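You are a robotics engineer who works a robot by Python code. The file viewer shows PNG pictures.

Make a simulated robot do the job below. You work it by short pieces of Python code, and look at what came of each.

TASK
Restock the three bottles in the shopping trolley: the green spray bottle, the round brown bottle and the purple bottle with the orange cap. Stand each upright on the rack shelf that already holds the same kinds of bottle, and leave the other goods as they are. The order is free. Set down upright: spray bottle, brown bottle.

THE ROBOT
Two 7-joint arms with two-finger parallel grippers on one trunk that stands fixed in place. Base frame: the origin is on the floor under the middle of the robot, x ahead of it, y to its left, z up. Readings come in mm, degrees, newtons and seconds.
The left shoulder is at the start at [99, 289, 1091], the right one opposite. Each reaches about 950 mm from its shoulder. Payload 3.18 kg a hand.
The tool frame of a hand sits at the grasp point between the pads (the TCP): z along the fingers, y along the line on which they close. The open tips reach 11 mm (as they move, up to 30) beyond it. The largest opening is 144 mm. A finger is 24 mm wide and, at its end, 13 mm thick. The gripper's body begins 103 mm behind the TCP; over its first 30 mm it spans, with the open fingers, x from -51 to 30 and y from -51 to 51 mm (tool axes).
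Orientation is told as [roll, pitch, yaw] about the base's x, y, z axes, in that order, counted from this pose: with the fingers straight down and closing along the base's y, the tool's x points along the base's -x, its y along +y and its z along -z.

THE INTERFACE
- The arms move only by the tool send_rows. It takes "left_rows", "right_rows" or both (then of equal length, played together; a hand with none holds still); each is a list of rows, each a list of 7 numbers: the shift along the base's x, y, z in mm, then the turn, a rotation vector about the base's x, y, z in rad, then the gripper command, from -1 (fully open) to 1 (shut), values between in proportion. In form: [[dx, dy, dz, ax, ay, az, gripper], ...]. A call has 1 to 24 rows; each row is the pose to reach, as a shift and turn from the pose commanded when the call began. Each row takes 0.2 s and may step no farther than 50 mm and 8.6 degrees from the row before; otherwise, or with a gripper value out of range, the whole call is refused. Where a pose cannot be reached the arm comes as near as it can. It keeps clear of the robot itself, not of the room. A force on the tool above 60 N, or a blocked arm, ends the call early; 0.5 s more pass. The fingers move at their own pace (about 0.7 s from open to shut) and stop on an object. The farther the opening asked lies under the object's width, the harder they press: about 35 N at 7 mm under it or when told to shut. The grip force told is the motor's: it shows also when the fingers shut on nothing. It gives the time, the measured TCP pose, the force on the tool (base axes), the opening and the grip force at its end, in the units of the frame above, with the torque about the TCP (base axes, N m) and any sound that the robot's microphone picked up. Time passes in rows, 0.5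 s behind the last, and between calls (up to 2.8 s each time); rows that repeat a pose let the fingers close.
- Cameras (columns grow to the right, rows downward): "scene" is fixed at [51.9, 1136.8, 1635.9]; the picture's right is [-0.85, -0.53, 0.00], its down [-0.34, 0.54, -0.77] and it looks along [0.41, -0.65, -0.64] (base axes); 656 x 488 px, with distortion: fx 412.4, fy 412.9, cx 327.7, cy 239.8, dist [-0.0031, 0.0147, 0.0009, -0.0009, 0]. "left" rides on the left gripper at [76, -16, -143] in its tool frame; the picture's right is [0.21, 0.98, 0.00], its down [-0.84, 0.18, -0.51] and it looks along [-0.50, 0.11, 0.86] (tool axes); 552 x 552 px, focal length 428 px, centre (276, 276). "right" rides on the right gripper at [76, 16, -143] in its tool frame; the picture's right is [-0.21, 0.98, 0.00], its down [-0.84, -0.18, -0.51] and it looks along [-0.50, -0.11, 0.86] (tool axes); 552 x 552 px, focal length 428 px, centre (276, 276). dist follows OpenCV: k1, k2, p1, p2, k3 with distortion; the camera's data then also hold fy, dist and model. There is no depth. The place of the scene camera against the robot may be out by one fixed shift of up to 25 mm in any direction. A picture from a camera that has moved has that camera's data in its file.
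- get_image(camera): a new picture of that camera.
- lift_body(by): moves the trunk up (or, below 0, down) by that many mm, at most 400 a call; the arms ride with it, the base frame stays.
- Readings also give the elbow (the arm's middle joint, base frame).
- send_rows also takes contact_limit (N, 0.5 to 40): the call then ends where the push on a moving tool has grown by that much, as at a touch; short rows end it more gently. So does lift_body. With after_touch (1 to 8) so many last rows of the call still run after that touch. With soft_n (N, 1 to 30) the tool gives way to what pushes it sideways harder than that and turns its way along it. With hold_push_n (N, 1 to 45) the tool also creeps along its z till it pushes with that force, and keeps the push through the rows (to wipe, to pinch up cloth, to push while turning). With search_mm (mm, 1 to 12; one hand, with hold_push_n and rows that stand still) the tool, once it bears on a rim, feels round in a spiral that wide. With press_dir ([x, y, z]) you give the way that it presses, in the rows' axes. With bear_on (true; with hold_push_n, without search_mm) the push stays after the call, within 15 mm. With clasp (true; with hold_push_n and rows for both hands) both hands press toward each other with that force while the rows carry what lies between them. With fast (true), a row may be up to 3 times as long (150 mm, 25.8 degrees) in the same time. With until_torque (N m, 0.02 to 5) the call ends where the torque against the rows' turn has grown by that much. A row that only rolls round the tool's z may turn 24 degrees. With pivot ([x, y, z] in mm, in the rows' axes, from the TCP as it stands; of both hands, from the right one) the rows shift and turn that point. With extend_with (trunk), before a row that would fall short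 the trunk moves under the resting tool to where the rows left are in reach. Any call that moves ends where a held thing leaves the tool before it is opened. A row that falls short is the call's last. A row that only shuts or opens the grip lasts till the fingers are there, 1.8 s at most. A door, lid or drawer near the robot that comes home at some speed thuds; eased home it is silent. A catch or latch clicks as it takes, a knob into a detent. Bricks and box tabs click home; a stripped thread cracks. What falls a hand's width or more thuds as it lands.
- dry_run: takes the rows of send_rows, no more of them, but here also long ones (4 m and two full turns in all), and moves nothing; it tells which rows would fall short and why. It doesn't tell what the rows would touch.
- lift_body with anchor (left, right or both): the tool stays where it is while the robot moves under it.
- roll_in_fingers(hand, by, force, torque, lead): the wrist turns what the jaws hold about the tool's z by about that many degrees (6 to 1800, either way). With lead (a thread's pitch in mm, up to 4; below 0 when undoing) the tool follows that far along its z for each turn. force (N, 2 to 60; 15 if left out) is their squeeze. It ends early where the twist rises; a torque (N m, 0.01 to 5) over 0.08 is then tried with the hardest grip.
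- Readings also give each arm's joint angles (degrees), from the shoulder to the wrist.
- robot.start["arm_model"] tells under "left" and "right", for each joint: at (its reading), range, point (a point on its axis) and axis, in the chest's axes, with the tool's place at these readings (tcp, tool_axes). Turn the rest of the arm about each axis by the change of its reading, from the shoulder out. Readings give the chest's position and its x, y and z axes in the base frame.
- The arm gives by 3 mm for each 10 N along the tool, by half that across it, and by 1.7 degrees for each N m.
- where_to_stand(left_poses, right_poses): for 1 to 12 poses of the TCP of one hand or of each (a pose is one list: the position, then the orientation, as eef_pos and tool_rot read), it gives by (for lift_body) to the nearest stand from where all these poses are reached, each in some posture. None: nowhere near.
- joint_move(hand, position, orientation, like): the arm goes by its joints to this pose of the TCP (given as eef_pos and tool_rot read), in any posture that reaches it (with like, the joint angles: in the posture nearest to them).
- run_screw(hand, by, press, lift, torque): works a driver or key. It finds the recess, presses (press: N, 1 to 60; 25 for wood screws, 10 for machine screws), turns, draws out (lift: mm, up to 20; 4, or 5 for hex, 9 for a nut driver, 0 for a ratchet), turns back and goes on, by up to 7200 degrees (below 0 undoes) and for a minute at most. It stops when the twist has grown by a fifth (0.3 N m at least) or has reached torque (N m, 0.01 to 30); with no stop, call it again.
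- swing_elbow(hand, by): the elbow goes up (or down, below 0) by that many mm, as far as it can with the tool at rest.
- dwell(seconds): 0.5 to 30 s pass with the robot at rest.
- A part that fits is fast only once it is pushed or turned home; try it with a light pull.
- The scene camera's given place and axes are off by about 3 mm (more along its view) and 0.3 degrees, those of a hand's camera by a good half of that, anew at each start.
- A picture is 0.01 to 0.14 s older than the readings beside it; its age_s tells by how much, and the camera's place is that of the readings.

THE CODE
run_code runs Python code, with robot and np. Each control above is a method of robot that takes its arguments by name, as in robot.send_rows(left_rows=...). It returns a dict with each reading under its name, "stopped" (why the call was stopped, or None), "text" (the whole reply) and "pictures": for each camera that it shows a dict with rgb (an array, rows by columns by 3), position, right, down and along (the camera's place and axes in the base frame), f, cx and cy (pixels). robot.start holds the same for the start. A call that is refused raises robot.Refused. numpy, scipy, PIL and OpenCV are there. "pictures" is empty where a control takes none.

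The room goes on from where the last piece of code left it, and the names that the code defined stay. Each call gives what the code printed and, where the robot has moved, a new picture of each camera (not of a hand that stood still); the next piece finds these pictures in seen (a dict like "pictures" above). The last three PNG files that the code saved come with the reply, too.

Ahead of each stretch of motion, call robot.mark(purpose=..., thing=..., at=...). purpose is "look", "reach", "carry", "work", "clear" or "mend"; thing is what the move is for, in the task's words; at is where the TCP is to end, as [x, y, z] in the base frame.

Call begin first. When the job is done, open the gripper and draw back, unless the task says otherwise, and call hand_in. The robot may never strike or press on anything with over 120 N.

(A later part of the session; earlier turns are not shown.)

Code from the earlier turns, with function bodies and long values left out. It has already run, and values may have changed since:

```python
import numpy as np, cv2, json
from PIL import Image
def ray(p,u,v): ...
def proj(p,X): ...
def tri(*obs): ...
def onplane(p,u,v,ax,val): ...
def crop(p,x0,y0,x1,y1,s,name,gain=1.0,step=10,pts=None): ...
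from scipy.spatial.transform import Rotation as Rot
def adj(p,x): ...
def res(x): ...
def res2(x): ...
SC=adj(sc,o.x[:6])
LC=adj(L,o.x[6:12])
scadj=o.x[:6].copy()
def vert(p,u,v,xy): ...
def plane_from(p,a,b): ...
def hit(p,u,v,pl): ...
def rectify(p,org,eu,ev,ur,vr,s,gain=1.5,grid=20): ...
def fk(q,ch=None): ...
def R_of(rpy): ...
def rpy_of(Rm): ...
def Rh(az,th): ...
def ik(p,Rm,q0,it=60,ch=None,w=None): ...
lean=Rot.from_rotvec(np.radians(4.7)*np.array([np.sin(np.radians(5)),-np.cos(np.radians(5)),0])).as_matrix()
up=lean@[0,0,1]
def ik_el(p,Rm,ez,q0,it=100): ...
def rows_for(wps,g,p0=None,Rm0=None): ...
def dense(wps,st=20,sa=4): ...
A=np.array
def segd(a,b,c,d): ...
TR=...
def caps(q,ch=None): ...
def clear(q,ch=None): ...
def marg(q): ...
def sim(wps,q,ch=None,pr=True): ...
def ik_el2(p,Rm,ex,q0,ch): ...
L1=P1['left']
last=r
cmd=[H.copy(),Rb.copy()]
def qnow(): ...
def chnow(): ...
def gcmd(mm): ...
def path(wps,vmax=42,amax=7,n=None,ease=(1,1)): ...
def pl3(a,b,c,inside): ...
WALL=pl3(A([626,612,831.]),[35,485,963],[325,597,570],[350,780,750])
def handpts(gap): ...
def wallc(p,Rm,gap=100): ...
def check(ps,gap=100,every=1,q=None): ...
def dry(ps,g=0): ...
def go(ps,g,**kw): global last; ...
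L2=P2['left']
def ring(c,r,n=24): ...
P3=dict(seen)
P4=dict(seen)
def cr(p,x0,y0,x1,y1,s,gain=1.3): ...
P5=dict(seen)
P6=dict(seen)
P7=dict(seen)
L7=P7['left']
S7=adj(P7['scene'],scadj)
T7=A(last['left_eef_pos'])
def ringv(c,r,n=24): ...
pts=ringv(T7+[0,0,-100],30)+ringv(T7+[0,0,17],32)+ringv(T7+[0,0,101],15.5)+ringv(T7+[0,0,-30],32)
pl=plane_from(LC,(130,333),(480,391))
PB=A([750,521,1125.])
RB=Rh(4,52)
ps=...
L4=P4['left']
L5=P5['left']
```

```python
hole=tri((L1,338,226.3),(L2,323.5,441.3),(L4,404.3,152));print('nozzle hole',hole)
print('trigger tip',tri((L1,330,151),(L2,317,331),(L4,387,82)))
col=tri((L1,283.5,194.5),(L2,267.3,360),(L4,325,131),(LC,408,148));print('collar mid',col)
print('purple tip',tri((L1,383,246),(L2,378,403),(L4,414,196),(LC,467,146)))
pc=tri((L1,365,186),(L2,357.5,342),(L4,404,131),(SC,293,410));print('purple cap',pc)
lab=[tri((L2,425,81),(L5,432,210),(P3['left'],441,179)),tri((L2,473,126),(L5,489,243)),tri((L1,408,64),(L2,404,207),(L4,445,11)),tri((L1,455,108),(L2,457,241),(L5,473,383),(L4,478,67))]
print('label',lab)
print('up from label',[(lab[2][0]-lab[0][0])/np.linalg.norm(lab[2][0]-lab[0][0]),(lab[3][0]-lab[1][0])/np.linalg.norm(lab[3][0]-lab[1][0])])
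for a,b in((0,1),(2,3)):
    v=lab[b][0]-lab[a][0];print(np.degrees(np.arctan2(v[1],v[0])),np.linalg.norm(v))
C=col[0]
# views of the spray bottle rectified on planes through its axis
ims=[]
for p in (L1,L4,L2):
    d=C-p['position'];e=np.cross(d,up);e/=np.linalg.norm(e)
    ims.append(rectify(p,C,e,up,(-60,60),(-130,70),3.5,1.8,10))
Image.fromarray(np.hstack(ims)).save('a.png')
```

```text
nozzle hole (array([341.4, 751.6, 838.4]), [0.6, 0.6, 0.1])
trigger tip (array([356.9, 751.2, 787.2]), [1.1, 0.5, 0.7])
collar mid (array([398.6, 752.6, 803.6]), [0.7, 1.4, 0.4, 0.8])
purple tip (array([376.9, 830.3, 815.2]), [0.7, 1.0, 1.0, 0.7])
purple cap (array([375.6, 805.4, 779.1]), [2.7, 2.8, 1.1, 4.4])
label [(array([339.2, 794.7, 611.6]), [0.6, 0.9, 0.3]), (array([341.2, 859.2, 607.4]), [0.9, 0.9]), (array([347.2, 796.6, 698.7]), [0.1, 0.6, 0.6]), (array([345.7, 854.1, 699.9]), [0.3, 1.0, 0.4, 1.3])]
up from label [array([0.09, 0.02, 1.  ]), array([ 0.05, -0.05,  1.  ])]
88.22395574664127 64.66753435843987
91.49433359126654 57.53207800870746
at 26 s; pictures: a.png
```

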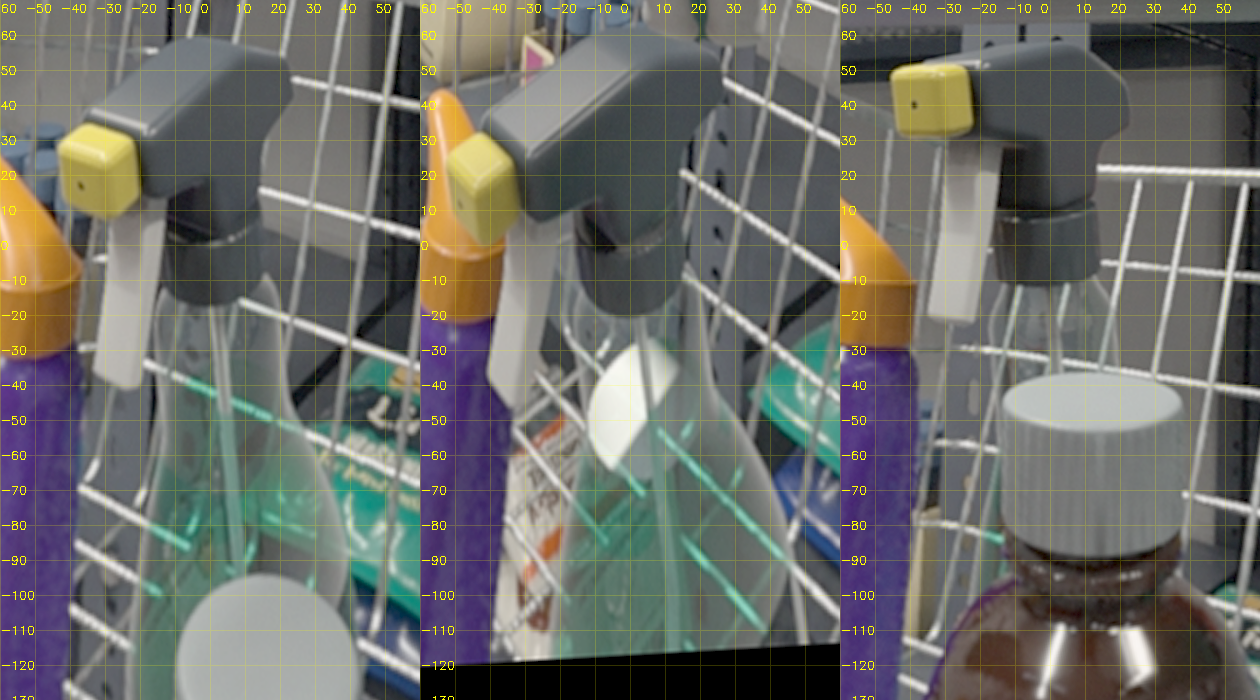

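```python
lab=[tri((L2,425,81),(L5,432,210),(SC,310,451)),tri((L2,473,126),(L5,489,243),(SC,295.5,472.5)),tri((L1,408,64),(L2,404,207),(SC,306,433)),tri((L1,455,108),(L2,457,241),(L5,473,383),(SC,290.5,453.5))]
print(lab)
for a,b in((0,1),(2,3)):
    v=lab[b][0]-lab[a][0];print(np.degrees(np.arctan2(v[1],v[0])),np.linalg.norm(v))
pc=tri((L1,365,186),(L2,357.5,342),(L4,404,131),(LC,442,135));print(pc)
def purple_pts(c,az,w=84,t=42,off=24,H=194):
    Rm=lean@Rot.from_euler('z',az,degrees=True).as_matrix();P=[]
    for h in(-H,-H+60,-H+120):
        for a in np.linspace(0,2*np.pi,40,endpoint=False):
            s=lambda v:np.sign(v)*abs(v)**.45
            P.append([off+w/2*s(np.cos(a)),t/2*s(np.sin(a)),h])
    for h,r_ in((-9,14.5),(9,14.5),(-22,18)):
        P+=[[r_*np.cos(a),r_*np.sin(a),h] for a in np.linspace(0,2*np.pi,16,endpoint=False)]
    return c+A(P)@Rm.T
PP=purple_pts(pc[0],90)
crop(L2,320,30,500,420,2,'a.png',1.6,pts=proj(L2,PP),step=20);crop(LC,390,80,480,160,8,'b.png',1.4,pts=proj(LC,PP));crop(SC,260,390,330,488,8,'c.png',1.4,pts=proj(SC,PP))
ims=[np.array(Image.open(f)) for f in('a.png','b.png','c.png')];Hh=max(i.shape[0] for i in ims)
Image.fromarray(np.hstack([np.pad(i,((0,Hh-i.shape[0]),(0,0),(0,0))) for i in ims])).save('d.png')
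import os
for f in('a.png','b.png','c.png'): os.remove(f)
```

```text
[(array([341.4, 800.5, 606.8]), [2.4, 1.7, 3.5]), (array([340.8, 859.7, 607. ]), [1.5, 0.4, 1.2]), (array([348.7, 801.7, 694.5]), [2.1, 2.4, 4.0]), (array([347.8, 858.8, 697.8]), [2.0, 0.4, 1.6, 1.3])]
90.58068058589268 59.20337828198662
90.90301106681048 57.20236009117097
(array([374.1, 801.8, 781.7]), [1.3, 0.5, 1.1, 1.1])
at 26 s; pictures: d.png
```

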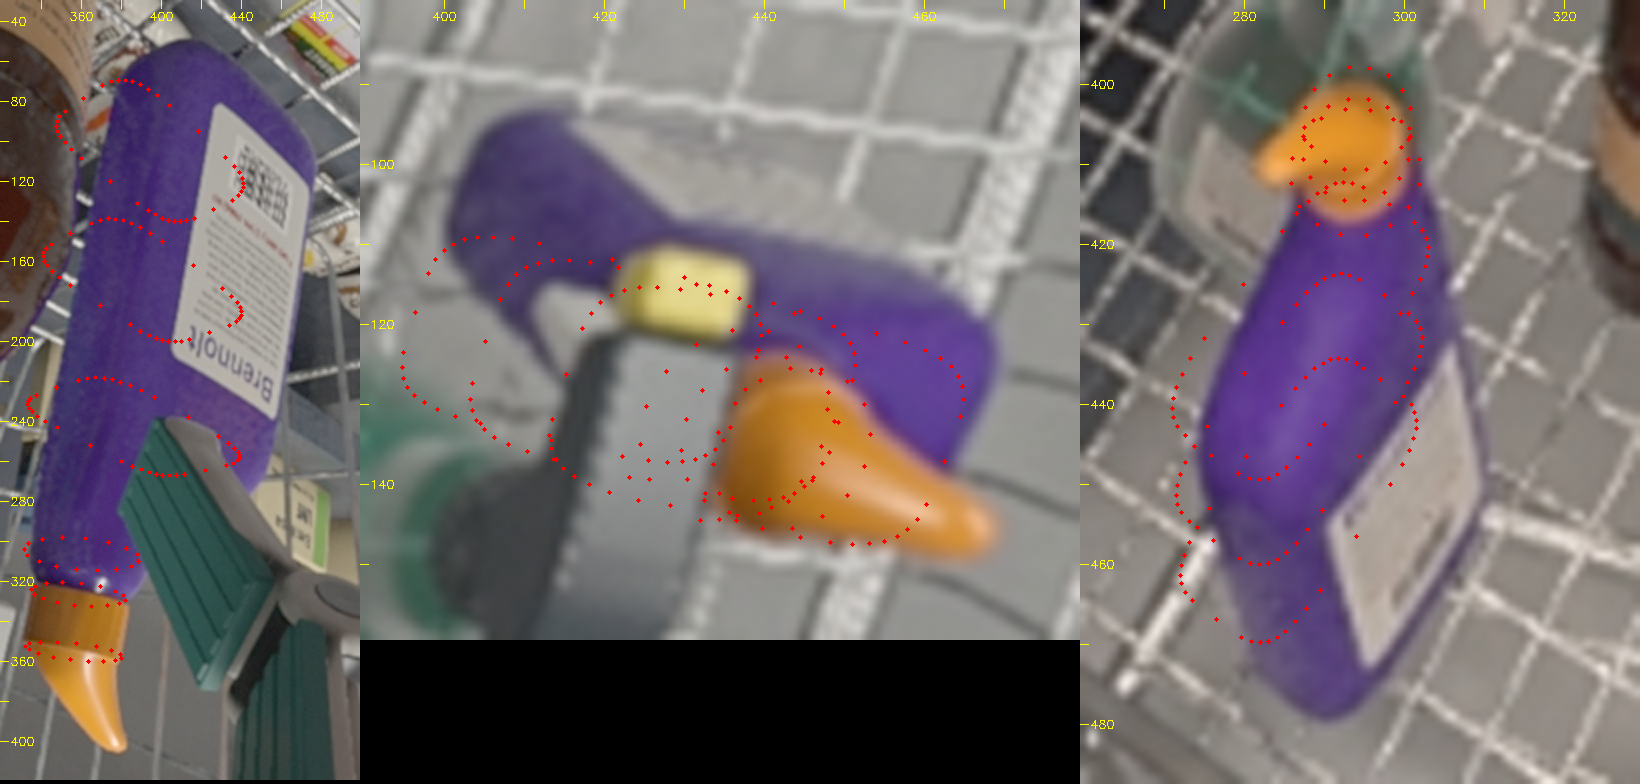

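```python
def leanR(ax,ay=0): # top moves toward +x by ax deg, toward +y by ay deg
    return Rot.from_rotvec(np.radians([-ay,ax,0])).as_matrix()
def sect(c,Rm,secs,n=40):
    P=[]
    for h,off,w,t,e in secs:
        s=lambda v:np.sign(v)*abs(v)**e
        P+=[[off+w/2*s(np.cos(a)),t/2*s(np.sin(a)),h] for a in np.linspace(0,2*np.pi,n,endpoint=False)]
    return c+A(P)@Rm.T
Rz=lambda a:Rot.from_euler('z',a,degrees=True).as_matrix()
SPR=[(-214,0,72,40,.8),(-165,0,92,50,.8),(-120,0,84,48,.8),(-80,0,56,41,.9),(-45,0,34,33,1),(-25,0,36,35,1),(10,0,29,29,1)]
PUR=[(-195,27,80,38,.5),(-150,27,84,42,.5),(-75,27,84,42,.5),(-22,2,36,34,1),(-9,0,29,29,1),(9,0,29,29,1)]
def multi(items,name):
    ims=[]
    for p,box,s,X in items:
        crop(p,*box,s,'/tmp/t.png',1.6,pts=proj(p,X),step=20);ims.append(np.array(Image.open('/tmp/t.png')))
    Hh=max(i.shape[0] for i in ims)
    Image.fromarray(np.hstack([np.pad(i,((0,Hh-i.shape[0]),(0,0),(0,0))) for i in ims])).save(name)
Xs=sect(C,leanR(-4.7,-0.4)@Rz(1),SPR,28);PC=A([374.5,803,780.]);Xp=sect(PC,leanR(4.3,0)@Rz(90.5),PUR,28)
S4=adj(P4['scene'],scadj)
multi([(L1,(230,0,360,290),3,Xs),(LC,(350,110,440,180),7,Xs),(S4,(260,355,325,440),8,Xs)],'a.png')
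multi([(L2,(320,30,500,420),2,Xp),(LC,(390,80,480,160),7,Xp),(S4,(260,390,330,488),8,Xp)],'b.png')
Xt=sect(A([789,722,1228.]),Rz(-90),SPR,28)
multi([(SC,(100,130,200,270),6,Xt),(L7,(310,230,490,500),3,Xt)],'c.png')
```

```text
at 26 s; pictures: b.png, t.png, c.png
```

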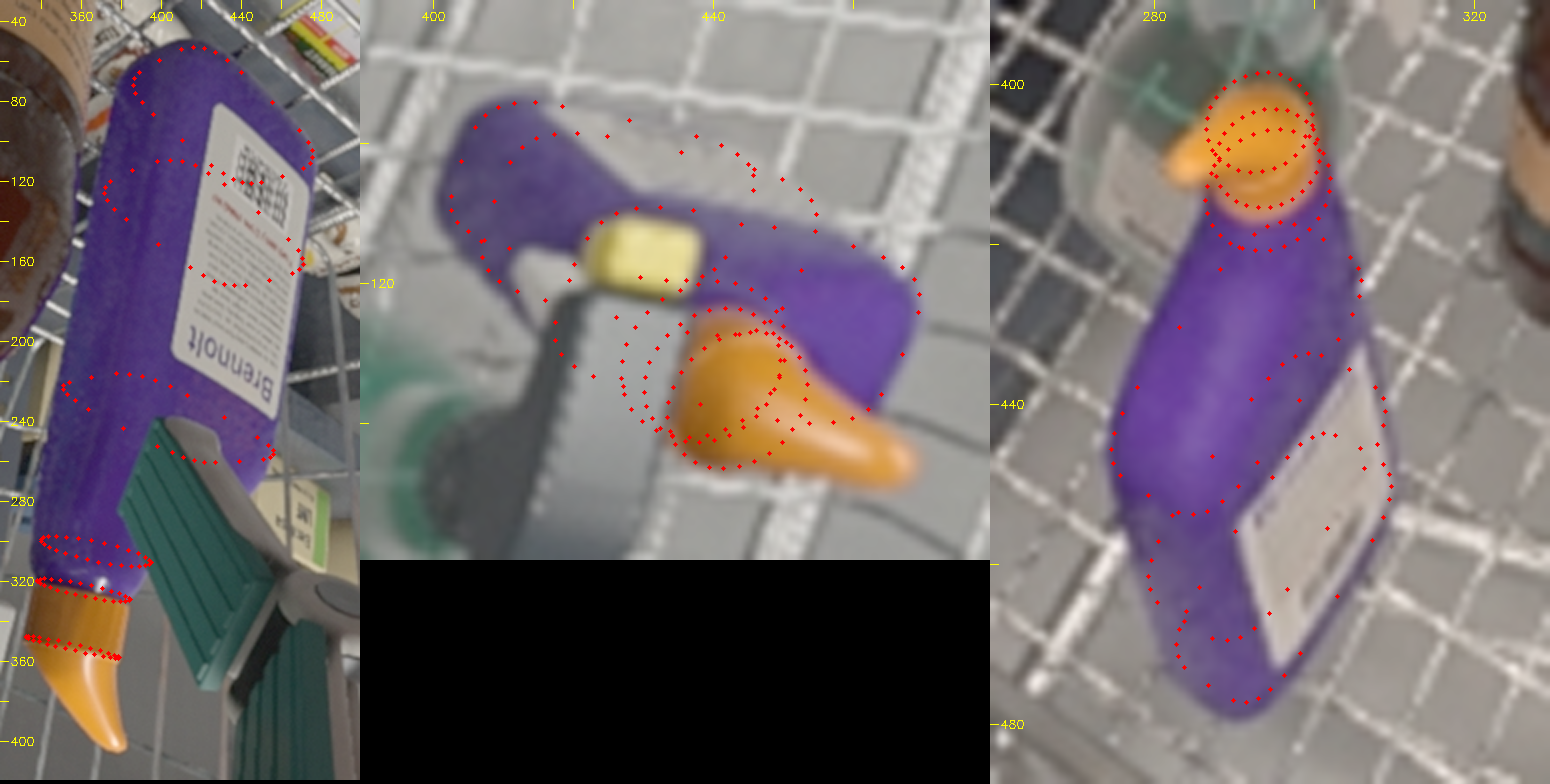

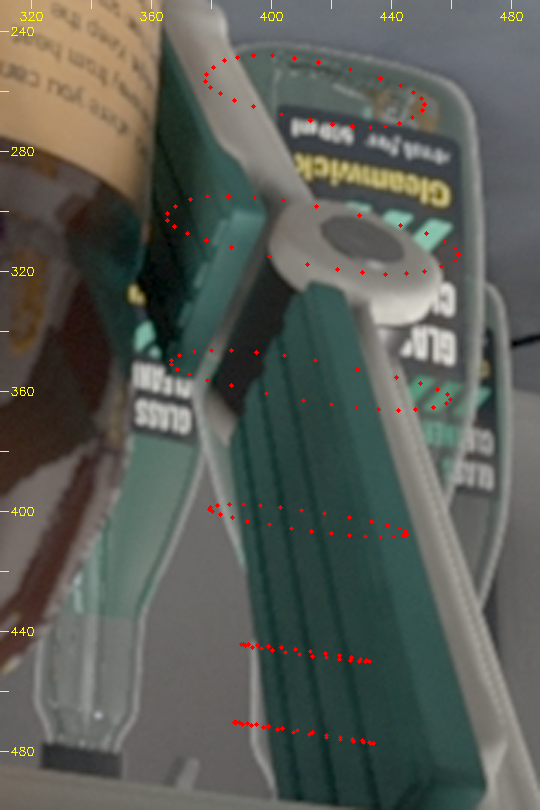

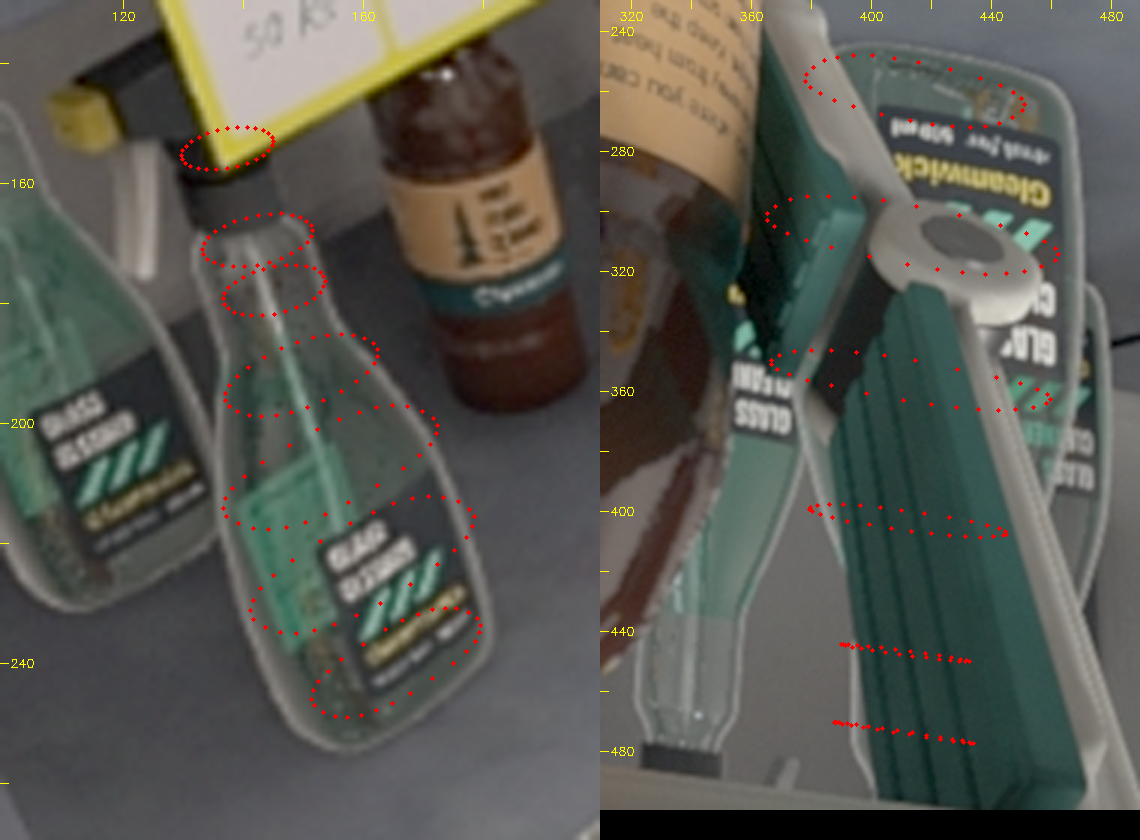

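View /workdir/runs/start0/a.png

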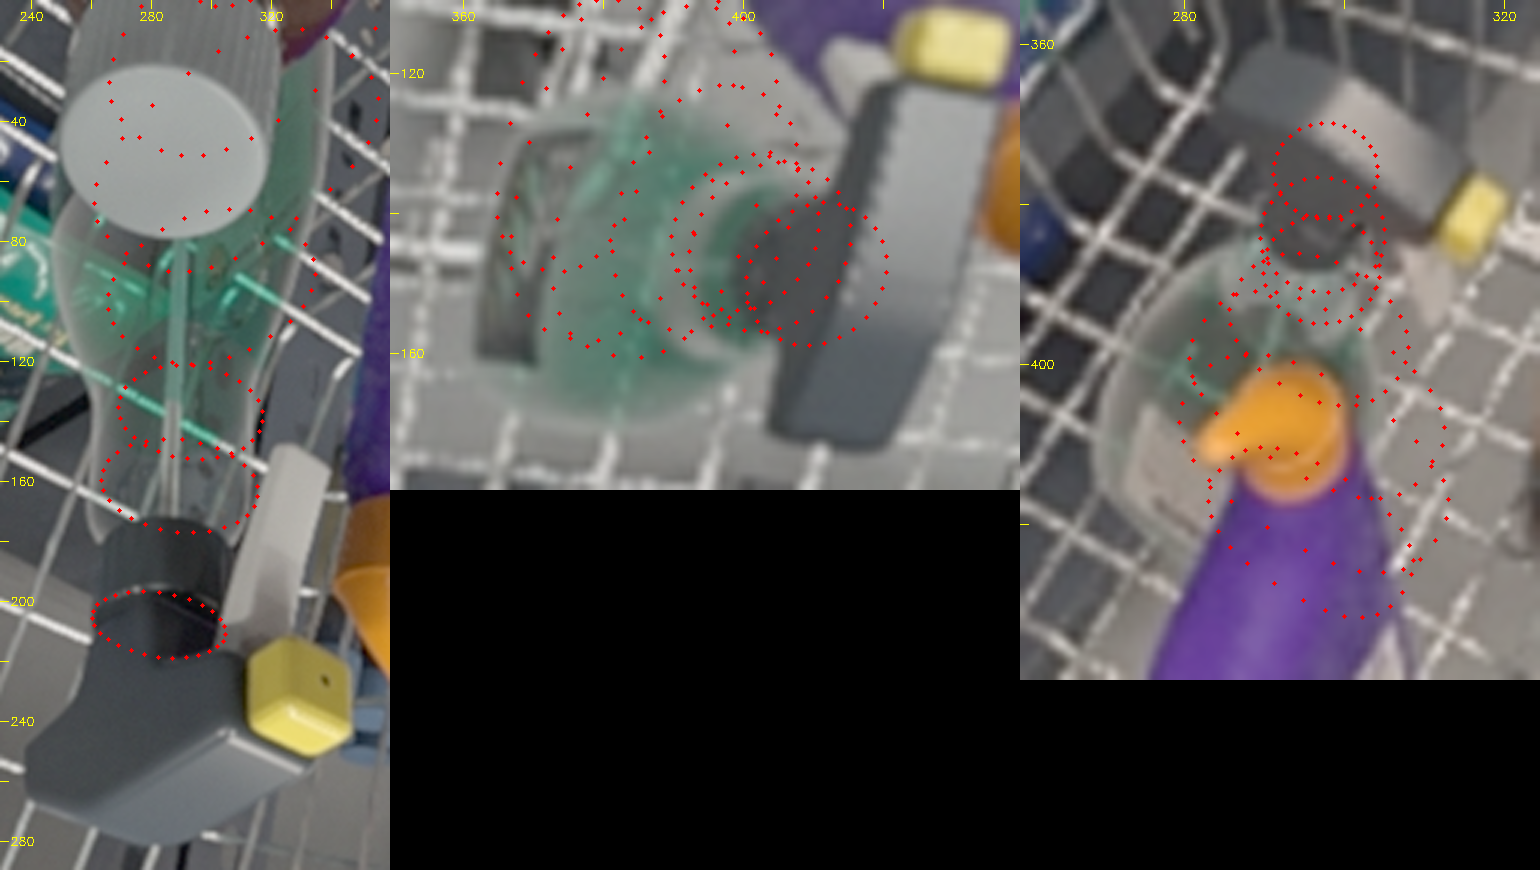

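```python
def multi(items,name):
    ims=[]
    for p,box,s,X in items:
        x0,y0,x1,y1=box;im=cr(p,*box,s,1.6).copy()
        for u,v in proj(p,X): cv2.circle(im,(int((u-x0+.5)*s),int((v-y0+.5)*s)),1,(255,0,0),-1)
        ims.append(im)
    Hh=max(i.shape[0] for i in ims)
    Image.fromarray(np.hstack([np.pad(i,((0,Hh-i.shape[0]),(0,0),(0,0))) for i in ims])).save(name)
SPR=[(-213,0,80,42,.7),(-170,0,94,50,.75),(-120,0,84,48,.8),(-80,0,56,41,.9),(-48,0,36,34,1),(-25,0,38,36,1),(-10,0,29,29,1),(10,0,29,29,1)]
Xt=sect(A([783,730,1223.]),Rz(-90),SPR,40)
P8=dict(seen);L8=P8['left']
multi([(SC,(100,130,200,270),6,Xt),(L7,(310,230,490,500),3,Xt),(LC,(290,410,390,500),4,Xt)],'c.png')
Xs=sect(C,leanR(-12,0)@Rz(1),SPR,40)
multi([(L1,(230,0,360,290),3,Xs),(LC,(350,110,440,180),6,Xs),(S4,(260,355,325,440),7,Xs),(L4,(255,0,400,220),3,Xs)],'a.png')
```

```text
at 26 s; pictures: c.png, a.png
```

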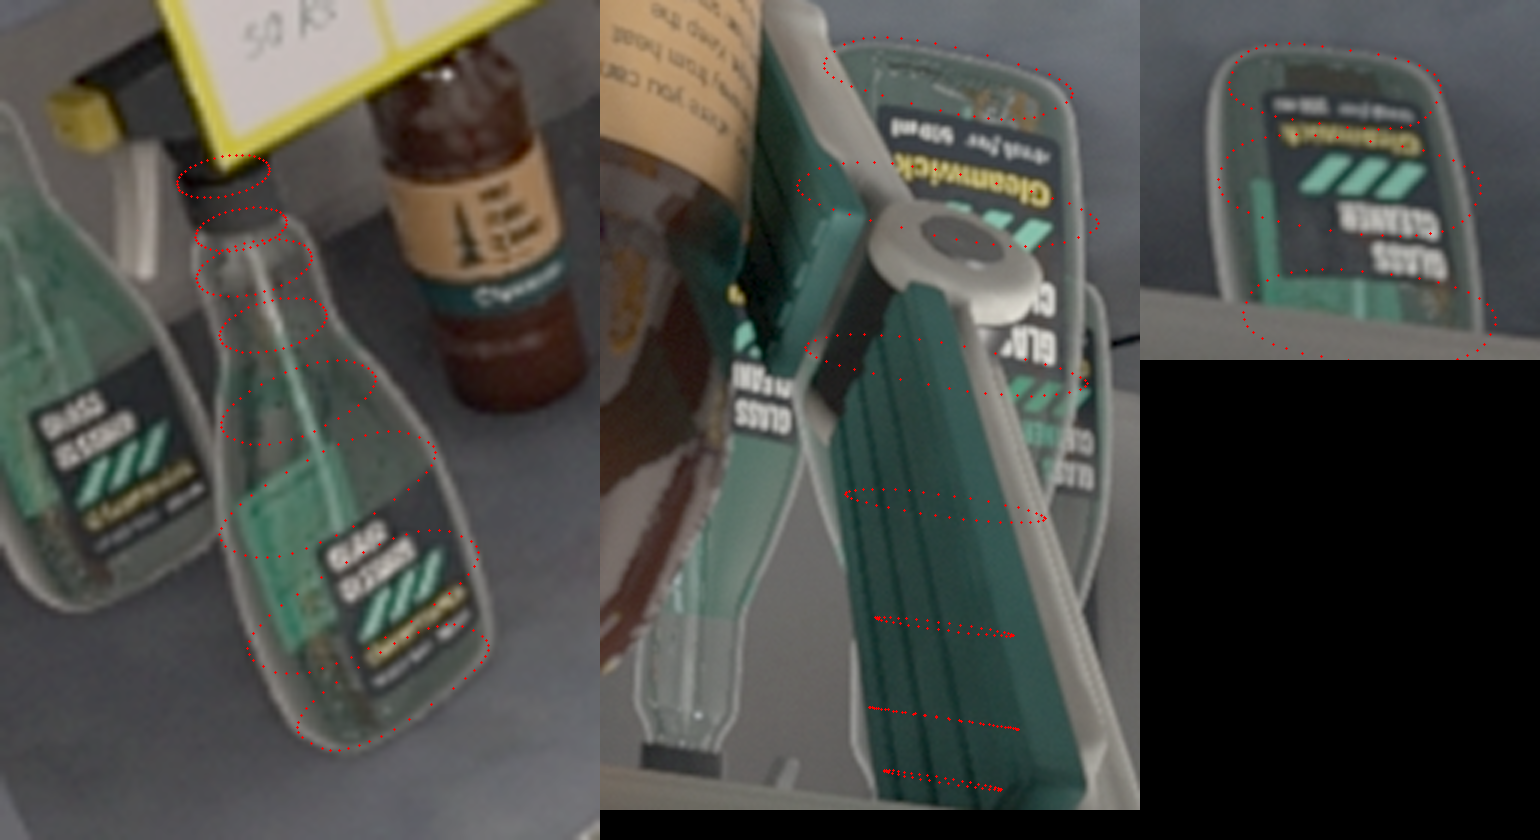

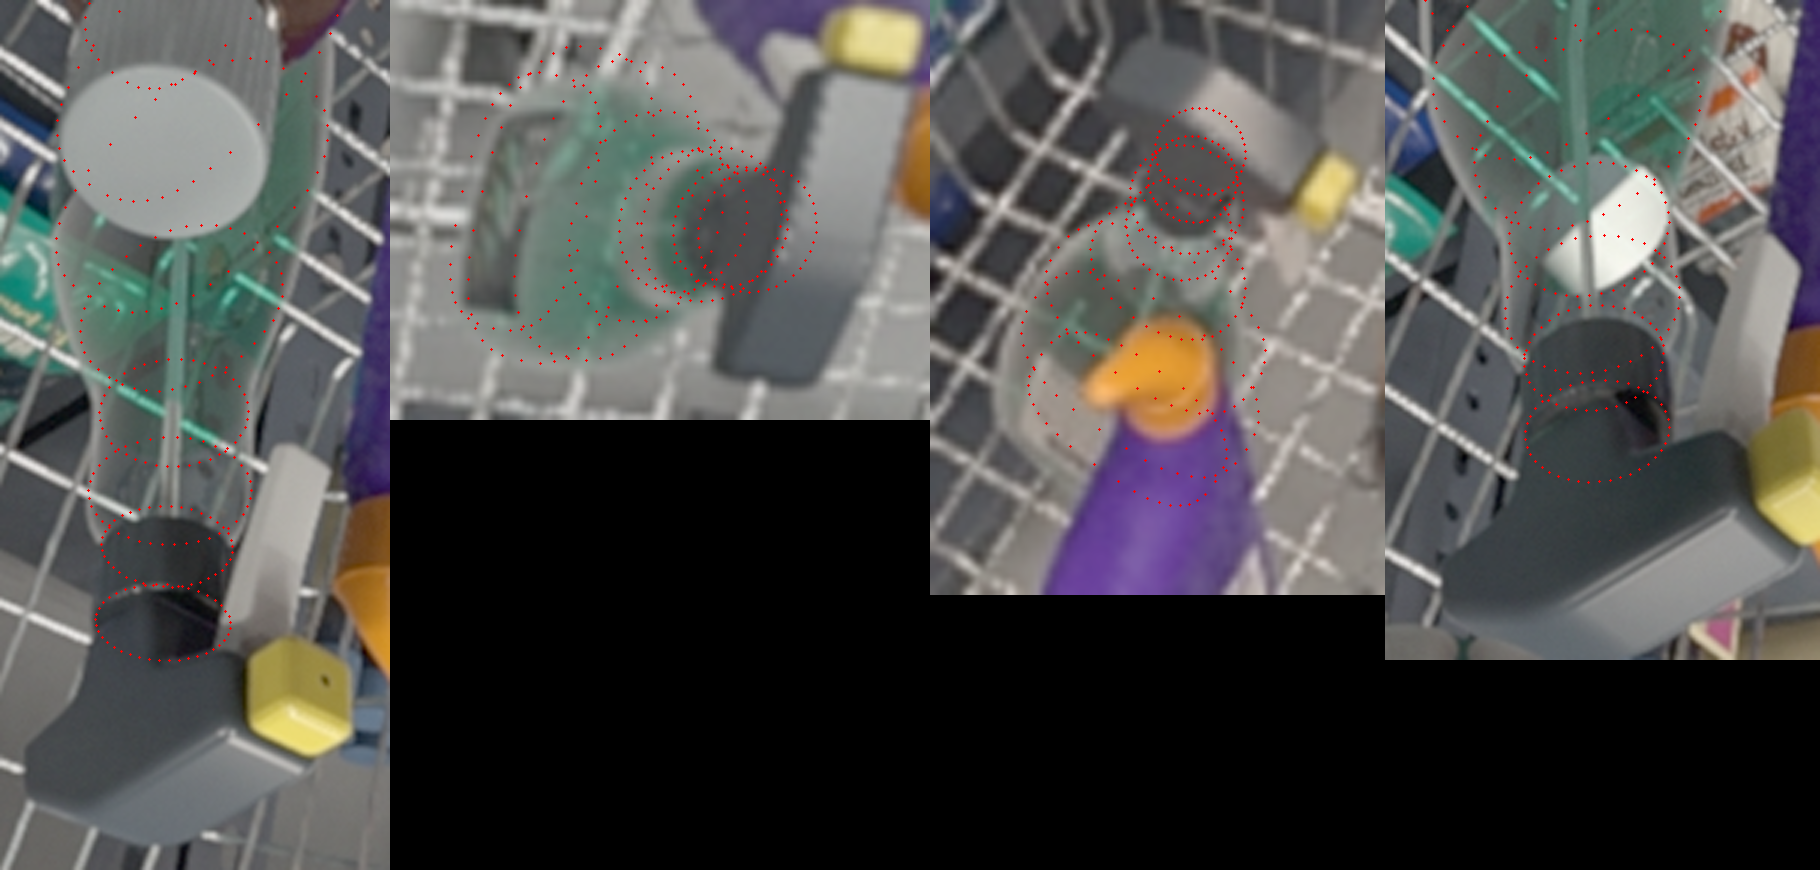

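```python
from scipy.spatial import cKDTree
LS=leanR(-13.3,-0.8);us=LS@[0,0,1]
SPR=[(-213,0,76,42,.7),(-170,0,87,50,.75),(-120,0,82,48,.8),(-80,0,56,41,.9),(-48,0,36,34,1),(-25,0,38,36,1),(-10,0,29,29,1),(10,0,29,29,1)]
def fill(secs,st=3):
    s=A(secs,float);hs=np.arange(s[0,0],s[-1,0]+.1,st)
    return np.c_[hs,*[np.interp(hs,s[:,0],s[:,k]) for k in range(1,5)]]
def box(x0,x1,y0,y1,z0,z1,st=3):
    return np.array(np.meshgrid(np.linspace(x0,x1,int(abs(x1-x0)/st)+2),np.linspace(y0,y1,int(abs(y1-y0)/st)+2),np.linspace(z0,z1,int(abs(z1-z0)/st)+2))).reshape(3,-1).T
trig=np.vstack([box(-44+.36*(h+7)-3,-44+.36*(h+7)+3,-7,7,h,h+1) for h in range(-7,36,3)])
head=np.vstack([box(-52,-36,-9,9,36,56),box(-36,15,-13,13,32,58),box(15,36,-12,12,34,52),box(-14,20,-13,13,10,34)])
RS=LS@Rz(1)
TRIG=C+trig@RS.T;HEAD=C+head@RS.T;SBODY=sect(C,RS,fill(SPR),60)
multi([(L1,(230,0,360,290),3,np.vstack([TRIG[::3],HEAD[::11],sect(C,RS,SPR)])),(LC,(350,100,450,180),6,np.vstack([TRIG[::3],HEAD[::11],sect(C,RS,SPR)])),(S4,(260,355,325,440),7,np.vstack([TRIG[::3],HEAD[::11],sect(C,RS,SPR)]))],'a.png')
LP=leanR(4,0);RP=LP@Rz(90.5)
PUR=[(-195,27,82,40,.5),(-150,27,86,44,.5),(-70,27,86,44,.5),(-45,14,62,40,.7),(-22,2,38,36,1),(-9,0,30,30,1),(9,0,30,30,1),(35,26,10,10,1)]
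PBODY=sect(PC,RP,fill(PUR),60)
def handcloud(gap):
    h=gap/2;ext=11+19*np.sqrt(max(0,1-(gap/144)**2));P=[]
    for s in(-1,1):
        P+=[box(-12,12,s*h,s*(h+14),ext-56,ext),box(-14,14,s*(h+8),s*(h+28),ext-70,ext-46)]
        for t in np.linspace(0,1,12):
            y=(h+14)*(1-t)+36*t;z=(ext-60)*(1-t)-103*t;P.append(box(-12,12,s*(y-11),s*(y+11),z,z+1))
    P+=[box(-30,30,-51,51,-104,-103,4),box(-51,-30,-18,18,-111,-110,4)]
    return np.vstack(P)
def dist(cloud,p,Rm,gap): return round(float(cKDTree(cloud).query(p+handcloud(gap)@Rm.T)[0].min()),1)
for th in(37,42):
  for az in(120,128,136,144):
    Rm=LS@Rh(az,th);G=C-31*us-7*Rm[:,2]
    print(th,az,G.round(0),rpy_of(Rm).round(0),'wall',wallc(G,Rm,64),'trig',dist(TRIG,G,Rm,64),dist(TRIG,G,Rm,36),'head',dist(HEAD,G,Rm,64),dist(HEAD,G,Rm,36),'purple',dist(PBODY,G,Rm,64),dist(PBODY,G,Rm,36))
```

```text
37 120 [407. 748. 778.] [-17. -46. 133.] wall (-18, 247) trig 15.5 17.1 head 20.8 12.4 purple 28.6 21.3
37 128 [408. 749. 778.] [-15. -44. 140.] wall (-6, 247) trig 18.7 19.3 head 20.6 12.8 purple 28.9 21.7
37 136 [409. 749. 778.] [-13. -43. 146.] wall (9, 248) trig 21.7 21.7 head 19.7 13.0 purple 23.6 18.3
37 144 [409. 750. 779.] [-11. -42. 152.] wall (27, 251) trig 24.4 24.4 head 18.5 13.0 purple 18.4 15.6
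42 120 [407. 748. 779.] [-16. -41. 131.] wall (-12, 247) trig 15.1 16.7 head 18.5 10.4 purple 28.7 21.4
42 128 [408. 749. 779.] [-14. -39. 138.] wall (-1, 247) trig 18.6 19.3 head 18.1 10.7 purple 29.8 22.3
42 136 [408. 749. 779.] [-12. -38. 145.] wall (14, 248) trig 22.0 22.0 head 17.5 10.7 purple 24.3 18.9
42 144 [409. 750. 779.] [-11. -37. 151.] wall (32, 251) trig 25.0 25.0 head 16.2 10.5 purple 19.0 16.2
at 26 s; pictures: a.png
```

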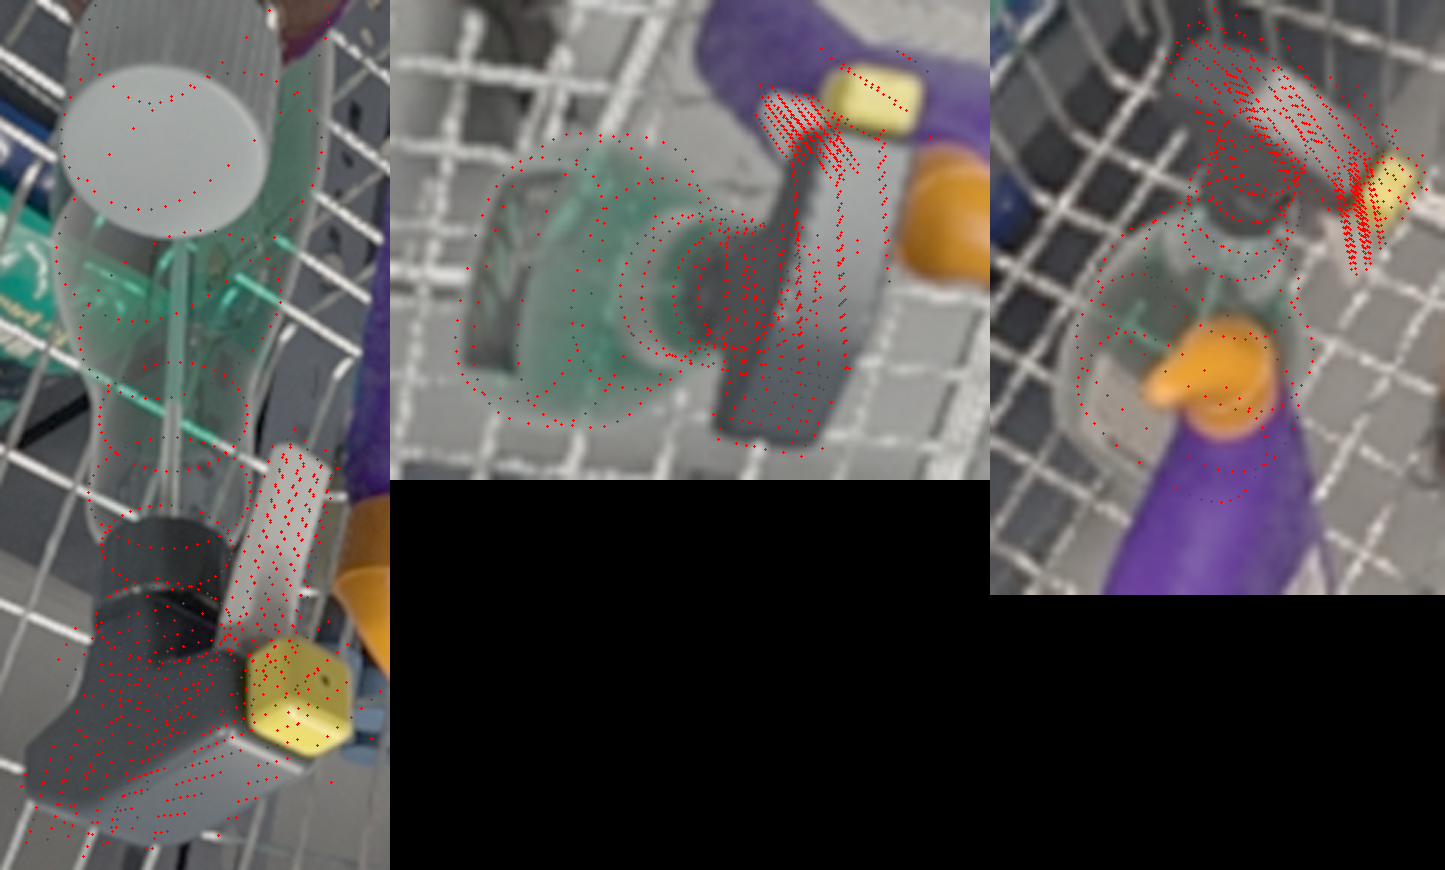

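```python
TR['shelf']=(A([655,-130,1011.]),A([655,920,1011.]),0);TR['shelfb']=(A([655,-130,967.]),A([655,920,967.]),0)
TR['tagl']=(A([655,652,905.]),A([655,780,905.]),0);TR['tagl2']=(A([655,652,905.]),A([655,652,1000.]),0)
_caps=caps
def caps(q,ch=None):
    c=_caps(q,ch);w=c['ring'][0];c['disc']=(w,w+[0,0,.1],58);return c
RSg=LS@Rh(142,40);Gs=C-31*us-6*RSg[:,2];print(Gs,rpy_of(RSg))
for back,upv in((0,0),(15,5),(30,12),(40,30),(45,50),(45,80)):
    p=Gs-back*RSg[:,2]+A([-0.25,0.1,1])*upv
    print(back,upv,p.round(0),wallc(p,RSg,76),[dist(c,p,RSg,76) for c in(TRIG,HEAD,SBODY,PBODY)])
PRE=Gs-45*RSg[:,2]+A([-0.25,0.1,1])*60
wp=[(A([690,519,1128.]),Rh(4,52)),(A([610,530,1135.]),Rh(12,52)),(A([520,620,1080.]),Rh(50,55)),(A([450,710,980.]),LS@Rh(105,46)),(PRE,RSg)]
ps=path(wp,vmax=45,amax=8);print(len(ps));q=check(ps,76,2)
q=check([(Gs-30*RSg[:,2]+A([-0.25,0.1,1])*12,RSg),(Gs,RSg)],76,q=q)
```

```text
[408.37 750.14 777.98] [-11.38 -39.37 150.05]
0 0 [408. 750. 778.] (25, 245) [25.0, 21.2, 19.4, 22.6]
15 5 [414. 743. 794.] (35, 255) [21.0, 18.9, 19.3, 28.1]
30 12 [419. 737. 813.] (30, 265) [25.0, 16.2, 21.3, 39.0]
40 30 [418. 734. 838.] (85, 272) [25.9, 8.5, 23.1, 55.0]
45 50 [416. 733. 862.] (89, 277) [26.9, 10.1, 31.3, 69.6]
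45 80 [408. 736. 892.] (138, 279) [41.9, 13.7, 53.5, 86.8]
22
[ 733.  520. 1118.] [-14. 132.  27.  81. 132. -61.  35.] el [ 244.  548. 1304.] 0.000 (31, 'disc', 'upper') None
[ 655.  521. 1132.] [  3. 126.  19.  96. 128. -66.  45.] el [ 172.  575. 1305.] 0.000 (92, 'fit', 'upper') None
[ 587.  541. 1132.] [ 19. 127.   7. 108. 123. -70.  62.] el [ 113.  577. 1314.] 0.000 (108, 'f1', 'shelf') None
[ 548.  582. 1108.] [ 23. 132.  -3. 112. 121. -71.  78.] el [  94.  561. 1333.] 0.000 (102, 'f1', 'shelf') None
[ 519.  621. 1079.] [ 21. 137.  -9. 113. 119. -71.  93.] el [  99.  541. 1354.] 0.000 (97, 'f1', 'shelf') None
[ 496.  650. 1055.] [ 18. 141. -15. 115. 114. -68. 110.] el [ 109.  524. 1370.] 0.000 (103, 'f1', 'shelf') None
[ 477.  677. 1029.] [ 14. 145. -19. 117. 108. -65. 131.] el [ 131.  508. 1381.] 0.000 (114, 'f1', 'shelf') None
[ 461.  699. 1001.] [  7. 147. -22. 116. 106. -65. 150.] el [ 167.  497. 1383.] 0.000 (131, 'f1', 'shelf') None
[444. 715. 967.] [ -2. 147. -22. 111. 113. -68. 161.] el [ 210.  496. 1370.] 0.000 (118, 'cam', 'shelf') None
[428. 727. 924.] [-12. 146. -21. 103. 124. -71. 168.] el [ 258.  499. 1344.] 0.000 (96, 'cam', 'shelf') (141, 311)
[416. 734. 881.] [-23. 144. -19.  93. 136. -75. 172.] el [ 297.  509. 1306.] 0.000 (67, 'cam', 'nearrim') (134, 282)
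[413. 734. 872.] [-25. 144. -19.  91. 138. -76. 172.] el [ 305.  510. 1297.] 0.000 (62, 'cam', 'nearrim') (132, 278)
[419. 737. 813.] [-35. 144. -18.  88. 137. -69. 172.] el [ 337.  510. 1259.] 0.000 (17, 'cam', 'nearrim') (30, 265)
[408. 750. 778.] [-39. 142. -17.  86. 134. -66. 172.] el [ 343.  521. 1235.] 0.000 (25, 'cam', 'nearrim') (25, 245)
at 26 s; pictures: none, as the robot has not moved
```

```python
qq=q.copy()
def campts():
    # camera housing as measured: about a 26 mm cube behind the lens
    al=A([-0.5,0.11,0.86]);ri=A([0.21,0.98,0]);dn=A([-0.84,0.18,-0.51])
    return A([A([76,-16,-143])+a*al+b*ri+c*dn for a in(3,-28) for b in(-22,22) for c in(-16,16)])
def rimd(p,Rm):
    X=p+campts()@Rm.T;a,b,_=TR['nearrim'];u=(b-a)/np.linalg.norm(b-a)
    d=X-a;d-=np.outer(d@u,u);w=(X-WALL[0])@WALL[1]
    return round(float(np.where(d[:,2]>0,np.linalg.norm(d,axis=1)-5,w).min()))
print(campts().min(0),campts().max(0))
for az,th in((136,40),(140,40),(144,40),(140,44),(144,36)):
    Rm=LS@Rh(az,th);G=C-31*us-6*Rm[:,2]
    print(az,th,'q7 by elbow x',[(x,ik_el2(G,Rm,x,qq,chnow())[0][[0,1,4,6]].round(0).tolist()) for x in(280,330,370)])
    for back,upv in((0,0),(20,3),(35,12),(45,30),(55,55)):
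        p=G-back*Rm[:,2]+us*upv
        print('    ',back,upv,p.round(0),rimd(p,Rm),[dist(c,p,Rm,78) for c in(TRIG,HEAD,SBODY,PBODY)])
```

```text
[  56.44  -43.52 -175.24] [ 108.06    8.77 -132.26]
136 40 q7 by elbow x [(280, [-33.0, 127.0, 116.0, 185.0]), (330, [-37.0, 140.0, 124.0, 176.0]), (370, [-41.0, 150.0, 134.0, 166.0])]
     0 0 [408. 750. 778.] 20 [22.4, 22.6, 20.1, 27.7]
     20 3 [415. 739. 796.] 10 [20.6, 21.0, 20.6, 36.1]
     35 12 [419. 731. 816.] 10 [26.0, 17.2, 24.6, 47.9]
     45 30 [419. 725. 841.] 27 [29.7, 6.4, 28.9, 64.6]
     55 55 [417. 719. 872.] 52 [40.2, 6.0, 46.3, 88.2]
140 40 q7 by elbow x [(280, [-35.0, 126.0, 120.0, 185.0]), (330, [-38.0, 139.0, 129.0, 175.0]), (370, [-42.0, 149.0, 140.0, 165.0])]
     0 0 [408. 750. 778.] 28 [24.3, 22.1, 20.2, 24.6]
     20 3 [416. 740. 796.] 20 [22.8, 20.6, 20.7, 33.4]
     35 12 [420. 732. 816.] 18 [28.4, 17.2, 24.6, 45.5]
     45 30 [420. 727. 841.] 36 [31.7, 6.9, 28.9, 62.4]
     55 55 [419. 722. 873.] 59 [41.9, 6.5, 46.3, 86.1]
144 40 q7 by elbow x [(280, [-36.0, 125.0, 123.0, 185.0]), (330, [-39.0, 138.0, 134.0, 175.0]), (370, [-43.0, 148.0, 146.0, 164.0])]
     0 0 [408. 750. 778.] 37 [26.2, 21.8, 20.4, 21.6]
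     20 3 [417. 741. 796.] 25 [25.2, 20.4, 20.8, 30.7]
     35 12 [422. 734. 816.] 28 [30.9, 16.7, 24.6, 43.1]
     45 30 [422. 729. 841.] 45 [33.7, 7.8, 28.9, 60.2]
     55 55 [421. 724. 873.] 67 [43.5, 7.8, 46.3, 83.9]
140 44 q7 by elbow x [(280, [-31.0, 128.0, 121.0, 180.0]), (330, [-36.0, 141.0, 131.0, 169.0]), (370, [-41.0, 151.0, 145.0, 157.0])]
     0 0 [408. 750. 778.] 32 [24.6, 19.7, 19.9, 25.2]
     20 3 [415. 741. 797.] 21 [22.7, 19.3, 20.7, 33.0]
     35 12 [418. 733. 818.] 31 [27.2, 14.2, 24.6, 44.4]
     45 30 [418. 728. 843.] 47 [30.1, 6.4, 28.8, 61.3]
     55 55 [416. 723. 876.] 72 [40.7, 6.4, 47.2, 85.0]
144 36 q7 by elbow x [(280, [-42.0, 122.0, 122.0, 191.0]), (330, [-41.0, 136.0, 132.0, 180.0]), (370, [-45.0, 147.0, 143.0, 170.0])]
     0 0 [409. 750. 778.] 34 [25.7, 23.3, 20.8, 20.9]
     20 3 [418. 740. 795.] 26 [25.4, 21.7, 20.8, 31.1]
     35 12 [424. 733. 814.] 17 [32.1, 17.9, 24.7, 44.2]
     45 30 [424. 728. 839.] 33 [35.3, 8.6, 29.0, 61.3]
     55 55 [424. 723. 871.] 55 [44.7, 7.8, 45.3, 84.8]
at 26 s; pictures: none, as the robot has not moved
```

```python
RSg=LS@Rh(142,43);Gs=C-31*us-6*RSg[:,2];print(Gs,rpy_of(RSg))
ap=lambda b,u:Gs-b*RSg[:,2]+us*u
for b,u in((0,0),(20,2),(42,14),(60,32),(65,60),(60,90)):
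    p=ap(b,u);print(b,u,p.round(0),rimd(p,RSg),[dist(c,p,RSg,84) for c in(TRIG,HEAD,SBODY,PBODY)])
PRE=ap(62,36)
p0=cmd[0].copy();R0c=cmd[1].copy()
ps1=path([(A([690,518,1128.]),Rh(4,52)),(A([615,528,1135.]),Rh(12,52)),(A([520,620,1080.]),Rh(50,55)),(A([455,700,980.]),LS@Rh(105,47)),(PRE,RSg)],vmax=45,amax=8)
print(len(ps1));q=check(ps1,84,2)
for w in ps1[-5:]: print(w[0].round(0),rimd(*w),dist(HEAD,*w,84))
fin=[(ap(42,14),RSg),(ap(20,2),RSg),(Gs,RSg)]
q=check(fin,76,q=q)
print(robot.dry_run(left_rows=rows_for(ps1[1::2]+[ps1[-1]]+fin,0,*cmd))['text'])
```

```text
[408.16 750.27 778.17] [-10.93 -36.43 149.32]
0 0 [408. 750. 778.] 36 [26.6, 21.8, 23.0, 25.4]
20 2 [416. 741. 796.] 23 [25.6, 22.5, 23.7, 33.3]
42 14 [422. 731. 825.] 38 [33.8, 15.2, 28.2, 51.7]
60 32 [425. 722. 857.] 56 [41.7, 10.0, 41.2, 77.0]
65 60 [421. 719. 888.] 83 [55.3, 17.2, 60.6, 97.7]
60 90 [412. 721. 913.] 106 [69.8, 31.7, 79.9, 112.3]
22
[ 733.  519. 1118.] [-14. 132.  27.  81. 132. -61.  35.] el [ 244.  548. 1304.] 0.000 (31, 'disc', 'upper') None
[ 656.  520. 1132.] [  3. 127.  19.  96. 128. -66.  45.] el [ 173.  574. 1307.] 0.000 (91, 'fit', 'upper') None
[ 589.  541. 1131.] [ 18. 128.   7. 108. 123. -70.  63.] el [ 116.  574. 1317.] 0.000 (107, 'f1', 'shelf') None
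[ 548.  583. 1107.] [ 23. 132.  -3. 112. 121. -71.  79.] el [  95.  560. 1335.] 0.000 (101, 'f1', 'shelf') None
[ 519.  622. 1079.] [ 21. 137. -10. 113. 119. -70.  94.] el [  99.  540. 1355.] 0.000 (97, 'f1', 'shelf') None
[ 497.  648. 1055.] [ 18. 141. -15. 115. 115. -68. 110.] el [ 111.  521. 1372.] 0.000 (102, 'f1', 'shelf') None
[ 479.  672. 1030.] [ 13. 145. -19. 117. 109. -64. 131.] el [ 133.  504. 1383.] 0.000 (112, 'f1', 'shelf') None
[ 464.  691. 1001.] [  7. 147. -20. 116. 107. -65. 150.] el [ 167.  497. 1383.] 0.000 (127, 'f1', 'shelf') None
[450. 704. 967.] [ -2. 147. -20. 111. 114. -69. 161.] el [ 211.  496. 1370.] 0.000 (113, 'cam', 'shelf') None
[437. 714. 920.] [-12. 146. -19. 103. 125. -71. 168.] el [ 258.  500. 1343.] 0.000 (89, 'cam', 'shelf') (125, 314)
[427. 720. 872.] [-23. 144. -18.  94. 136. -73. 172.] el [ 297.  509. 1305.] 0.000 (64, 'cam', 'nearrim') (114, 286)
[425. 721. 862.] [-25. 144. -18.  92. 139. -74. 172.] el [ 305.  511. 1296.] 0.000 (57, 'cam', 'nearrim') (74, 282)
[443. 710. 945.] 122 60.5
[437. 714. 920.] 102 43.5
[431. 718. 893.] 81 31.6
[427. 720. 872.] 66 15.4
[425. 721. 862.] 60 10.2
[422. 731. 825.] [-30. 142. -17.  90. 136. -70. 172.] el [ 318.  519. 1273.] 0.000 (28, 'cam', 'nearrim') (81, 271)
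[416. 741. 796.] [-34. 140. -17.  89. 134. -67. 172.] el [ 324.  527. 1253.] 0.000 (18, 'cam', 'nearrim') (34, 257)
[408. 750. 778.] [-36. 139. -17.  88. 132. -65. 172.] el [ 325.  534. 1241.] 0.000 (26, 'cam', 'nearrim') (29, 245)
every row is in reach
at 26 s; pictures: scene
```

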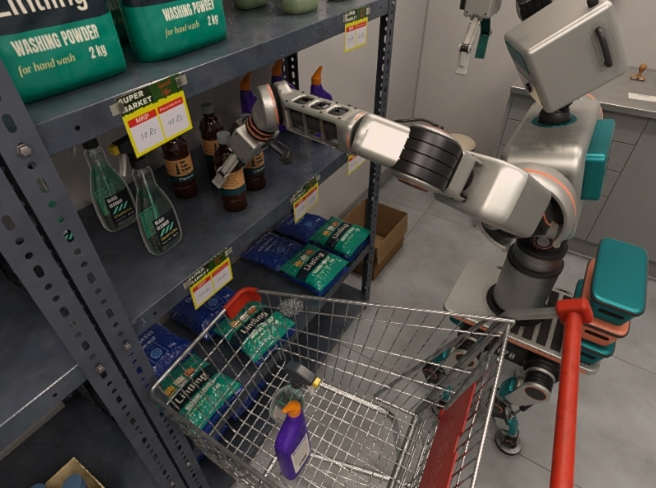

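```python
robot.mark(purpose='clear',thing='round brown bottle',at=[650,520,1132])
ps=path([(A([700,518,1126.]),Rh(4,52)),(A([650,520,1133.]),Rh(6,52))],vmax=40,ease=(1,0))
go([(cmd[0].copy(),cmd[1].copy())]*2+ps,gcmd(86))
if not last['stopped']:
    PRE=ap(68,58)
    robot.mark(purpose='reach',thing='green spray bottle',at=[float(v) for v in Gs.round(0)])
    ps=path([(A([590,545,1130.]),Rh(20,53)),(A([520,620,1080.]),Rh(50,55)),(A([455,700,985.]),LS@Rh(107,47)),(PRE,RSg)],vmax=45,amax=7.8)
    print(len(ps),[dist(HEAD,*w,86) for w in ps[-4:]])
    go(ps,gcmd(86))
```

```text
time: 28.2
left_eef_pos: [651.6, 518.6, 1132.7]
left_tool_rot: [-0.2, -37.9, 6.2]
left_wrist_force: [0.1, 0.0, -0.3]
left_moment: [0.0, -0.04, 0.02]
left_finger_gap: 85.5
left_gripper_force: 0.1
left_joint angles: [3.7, 126.5, 18.7, 96.8, 127.9, -65.9, 45.5]
left_elbow: [166.3, 576.5, 1307.1]
left joints allow a turn about the tool's z of: [230.0, -150.0]
chest position: [81.8, -0.1, 1095.1]
stopped None
20 [57.1, 45.7, 28.9, 19.2]
time: 32.7
left_eef_pos: [423.1, 718.1, 888.8]
left_tool_rot: [-11.4, -36.3, 149.6]
left_wrist_force: [-0.5, 0.8, 0.2]
left_moment: [-0.02, 0.01, 0.04]
left_finger_gap: 85.5
left_gripper_force: 0.1
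left_joint angles: [-20.4, 144.0, -18.0, 93.1, 139.2, -77.7, 172.5]
left_elbow: [287.3, 512.0, 1310.6]
left joints allow a turn about the tool's z of: [360.0, 0.0]
chest position: [82.7, -0.4, 1094.7]
stopped None
at 33 s; pictures: scene, left
```

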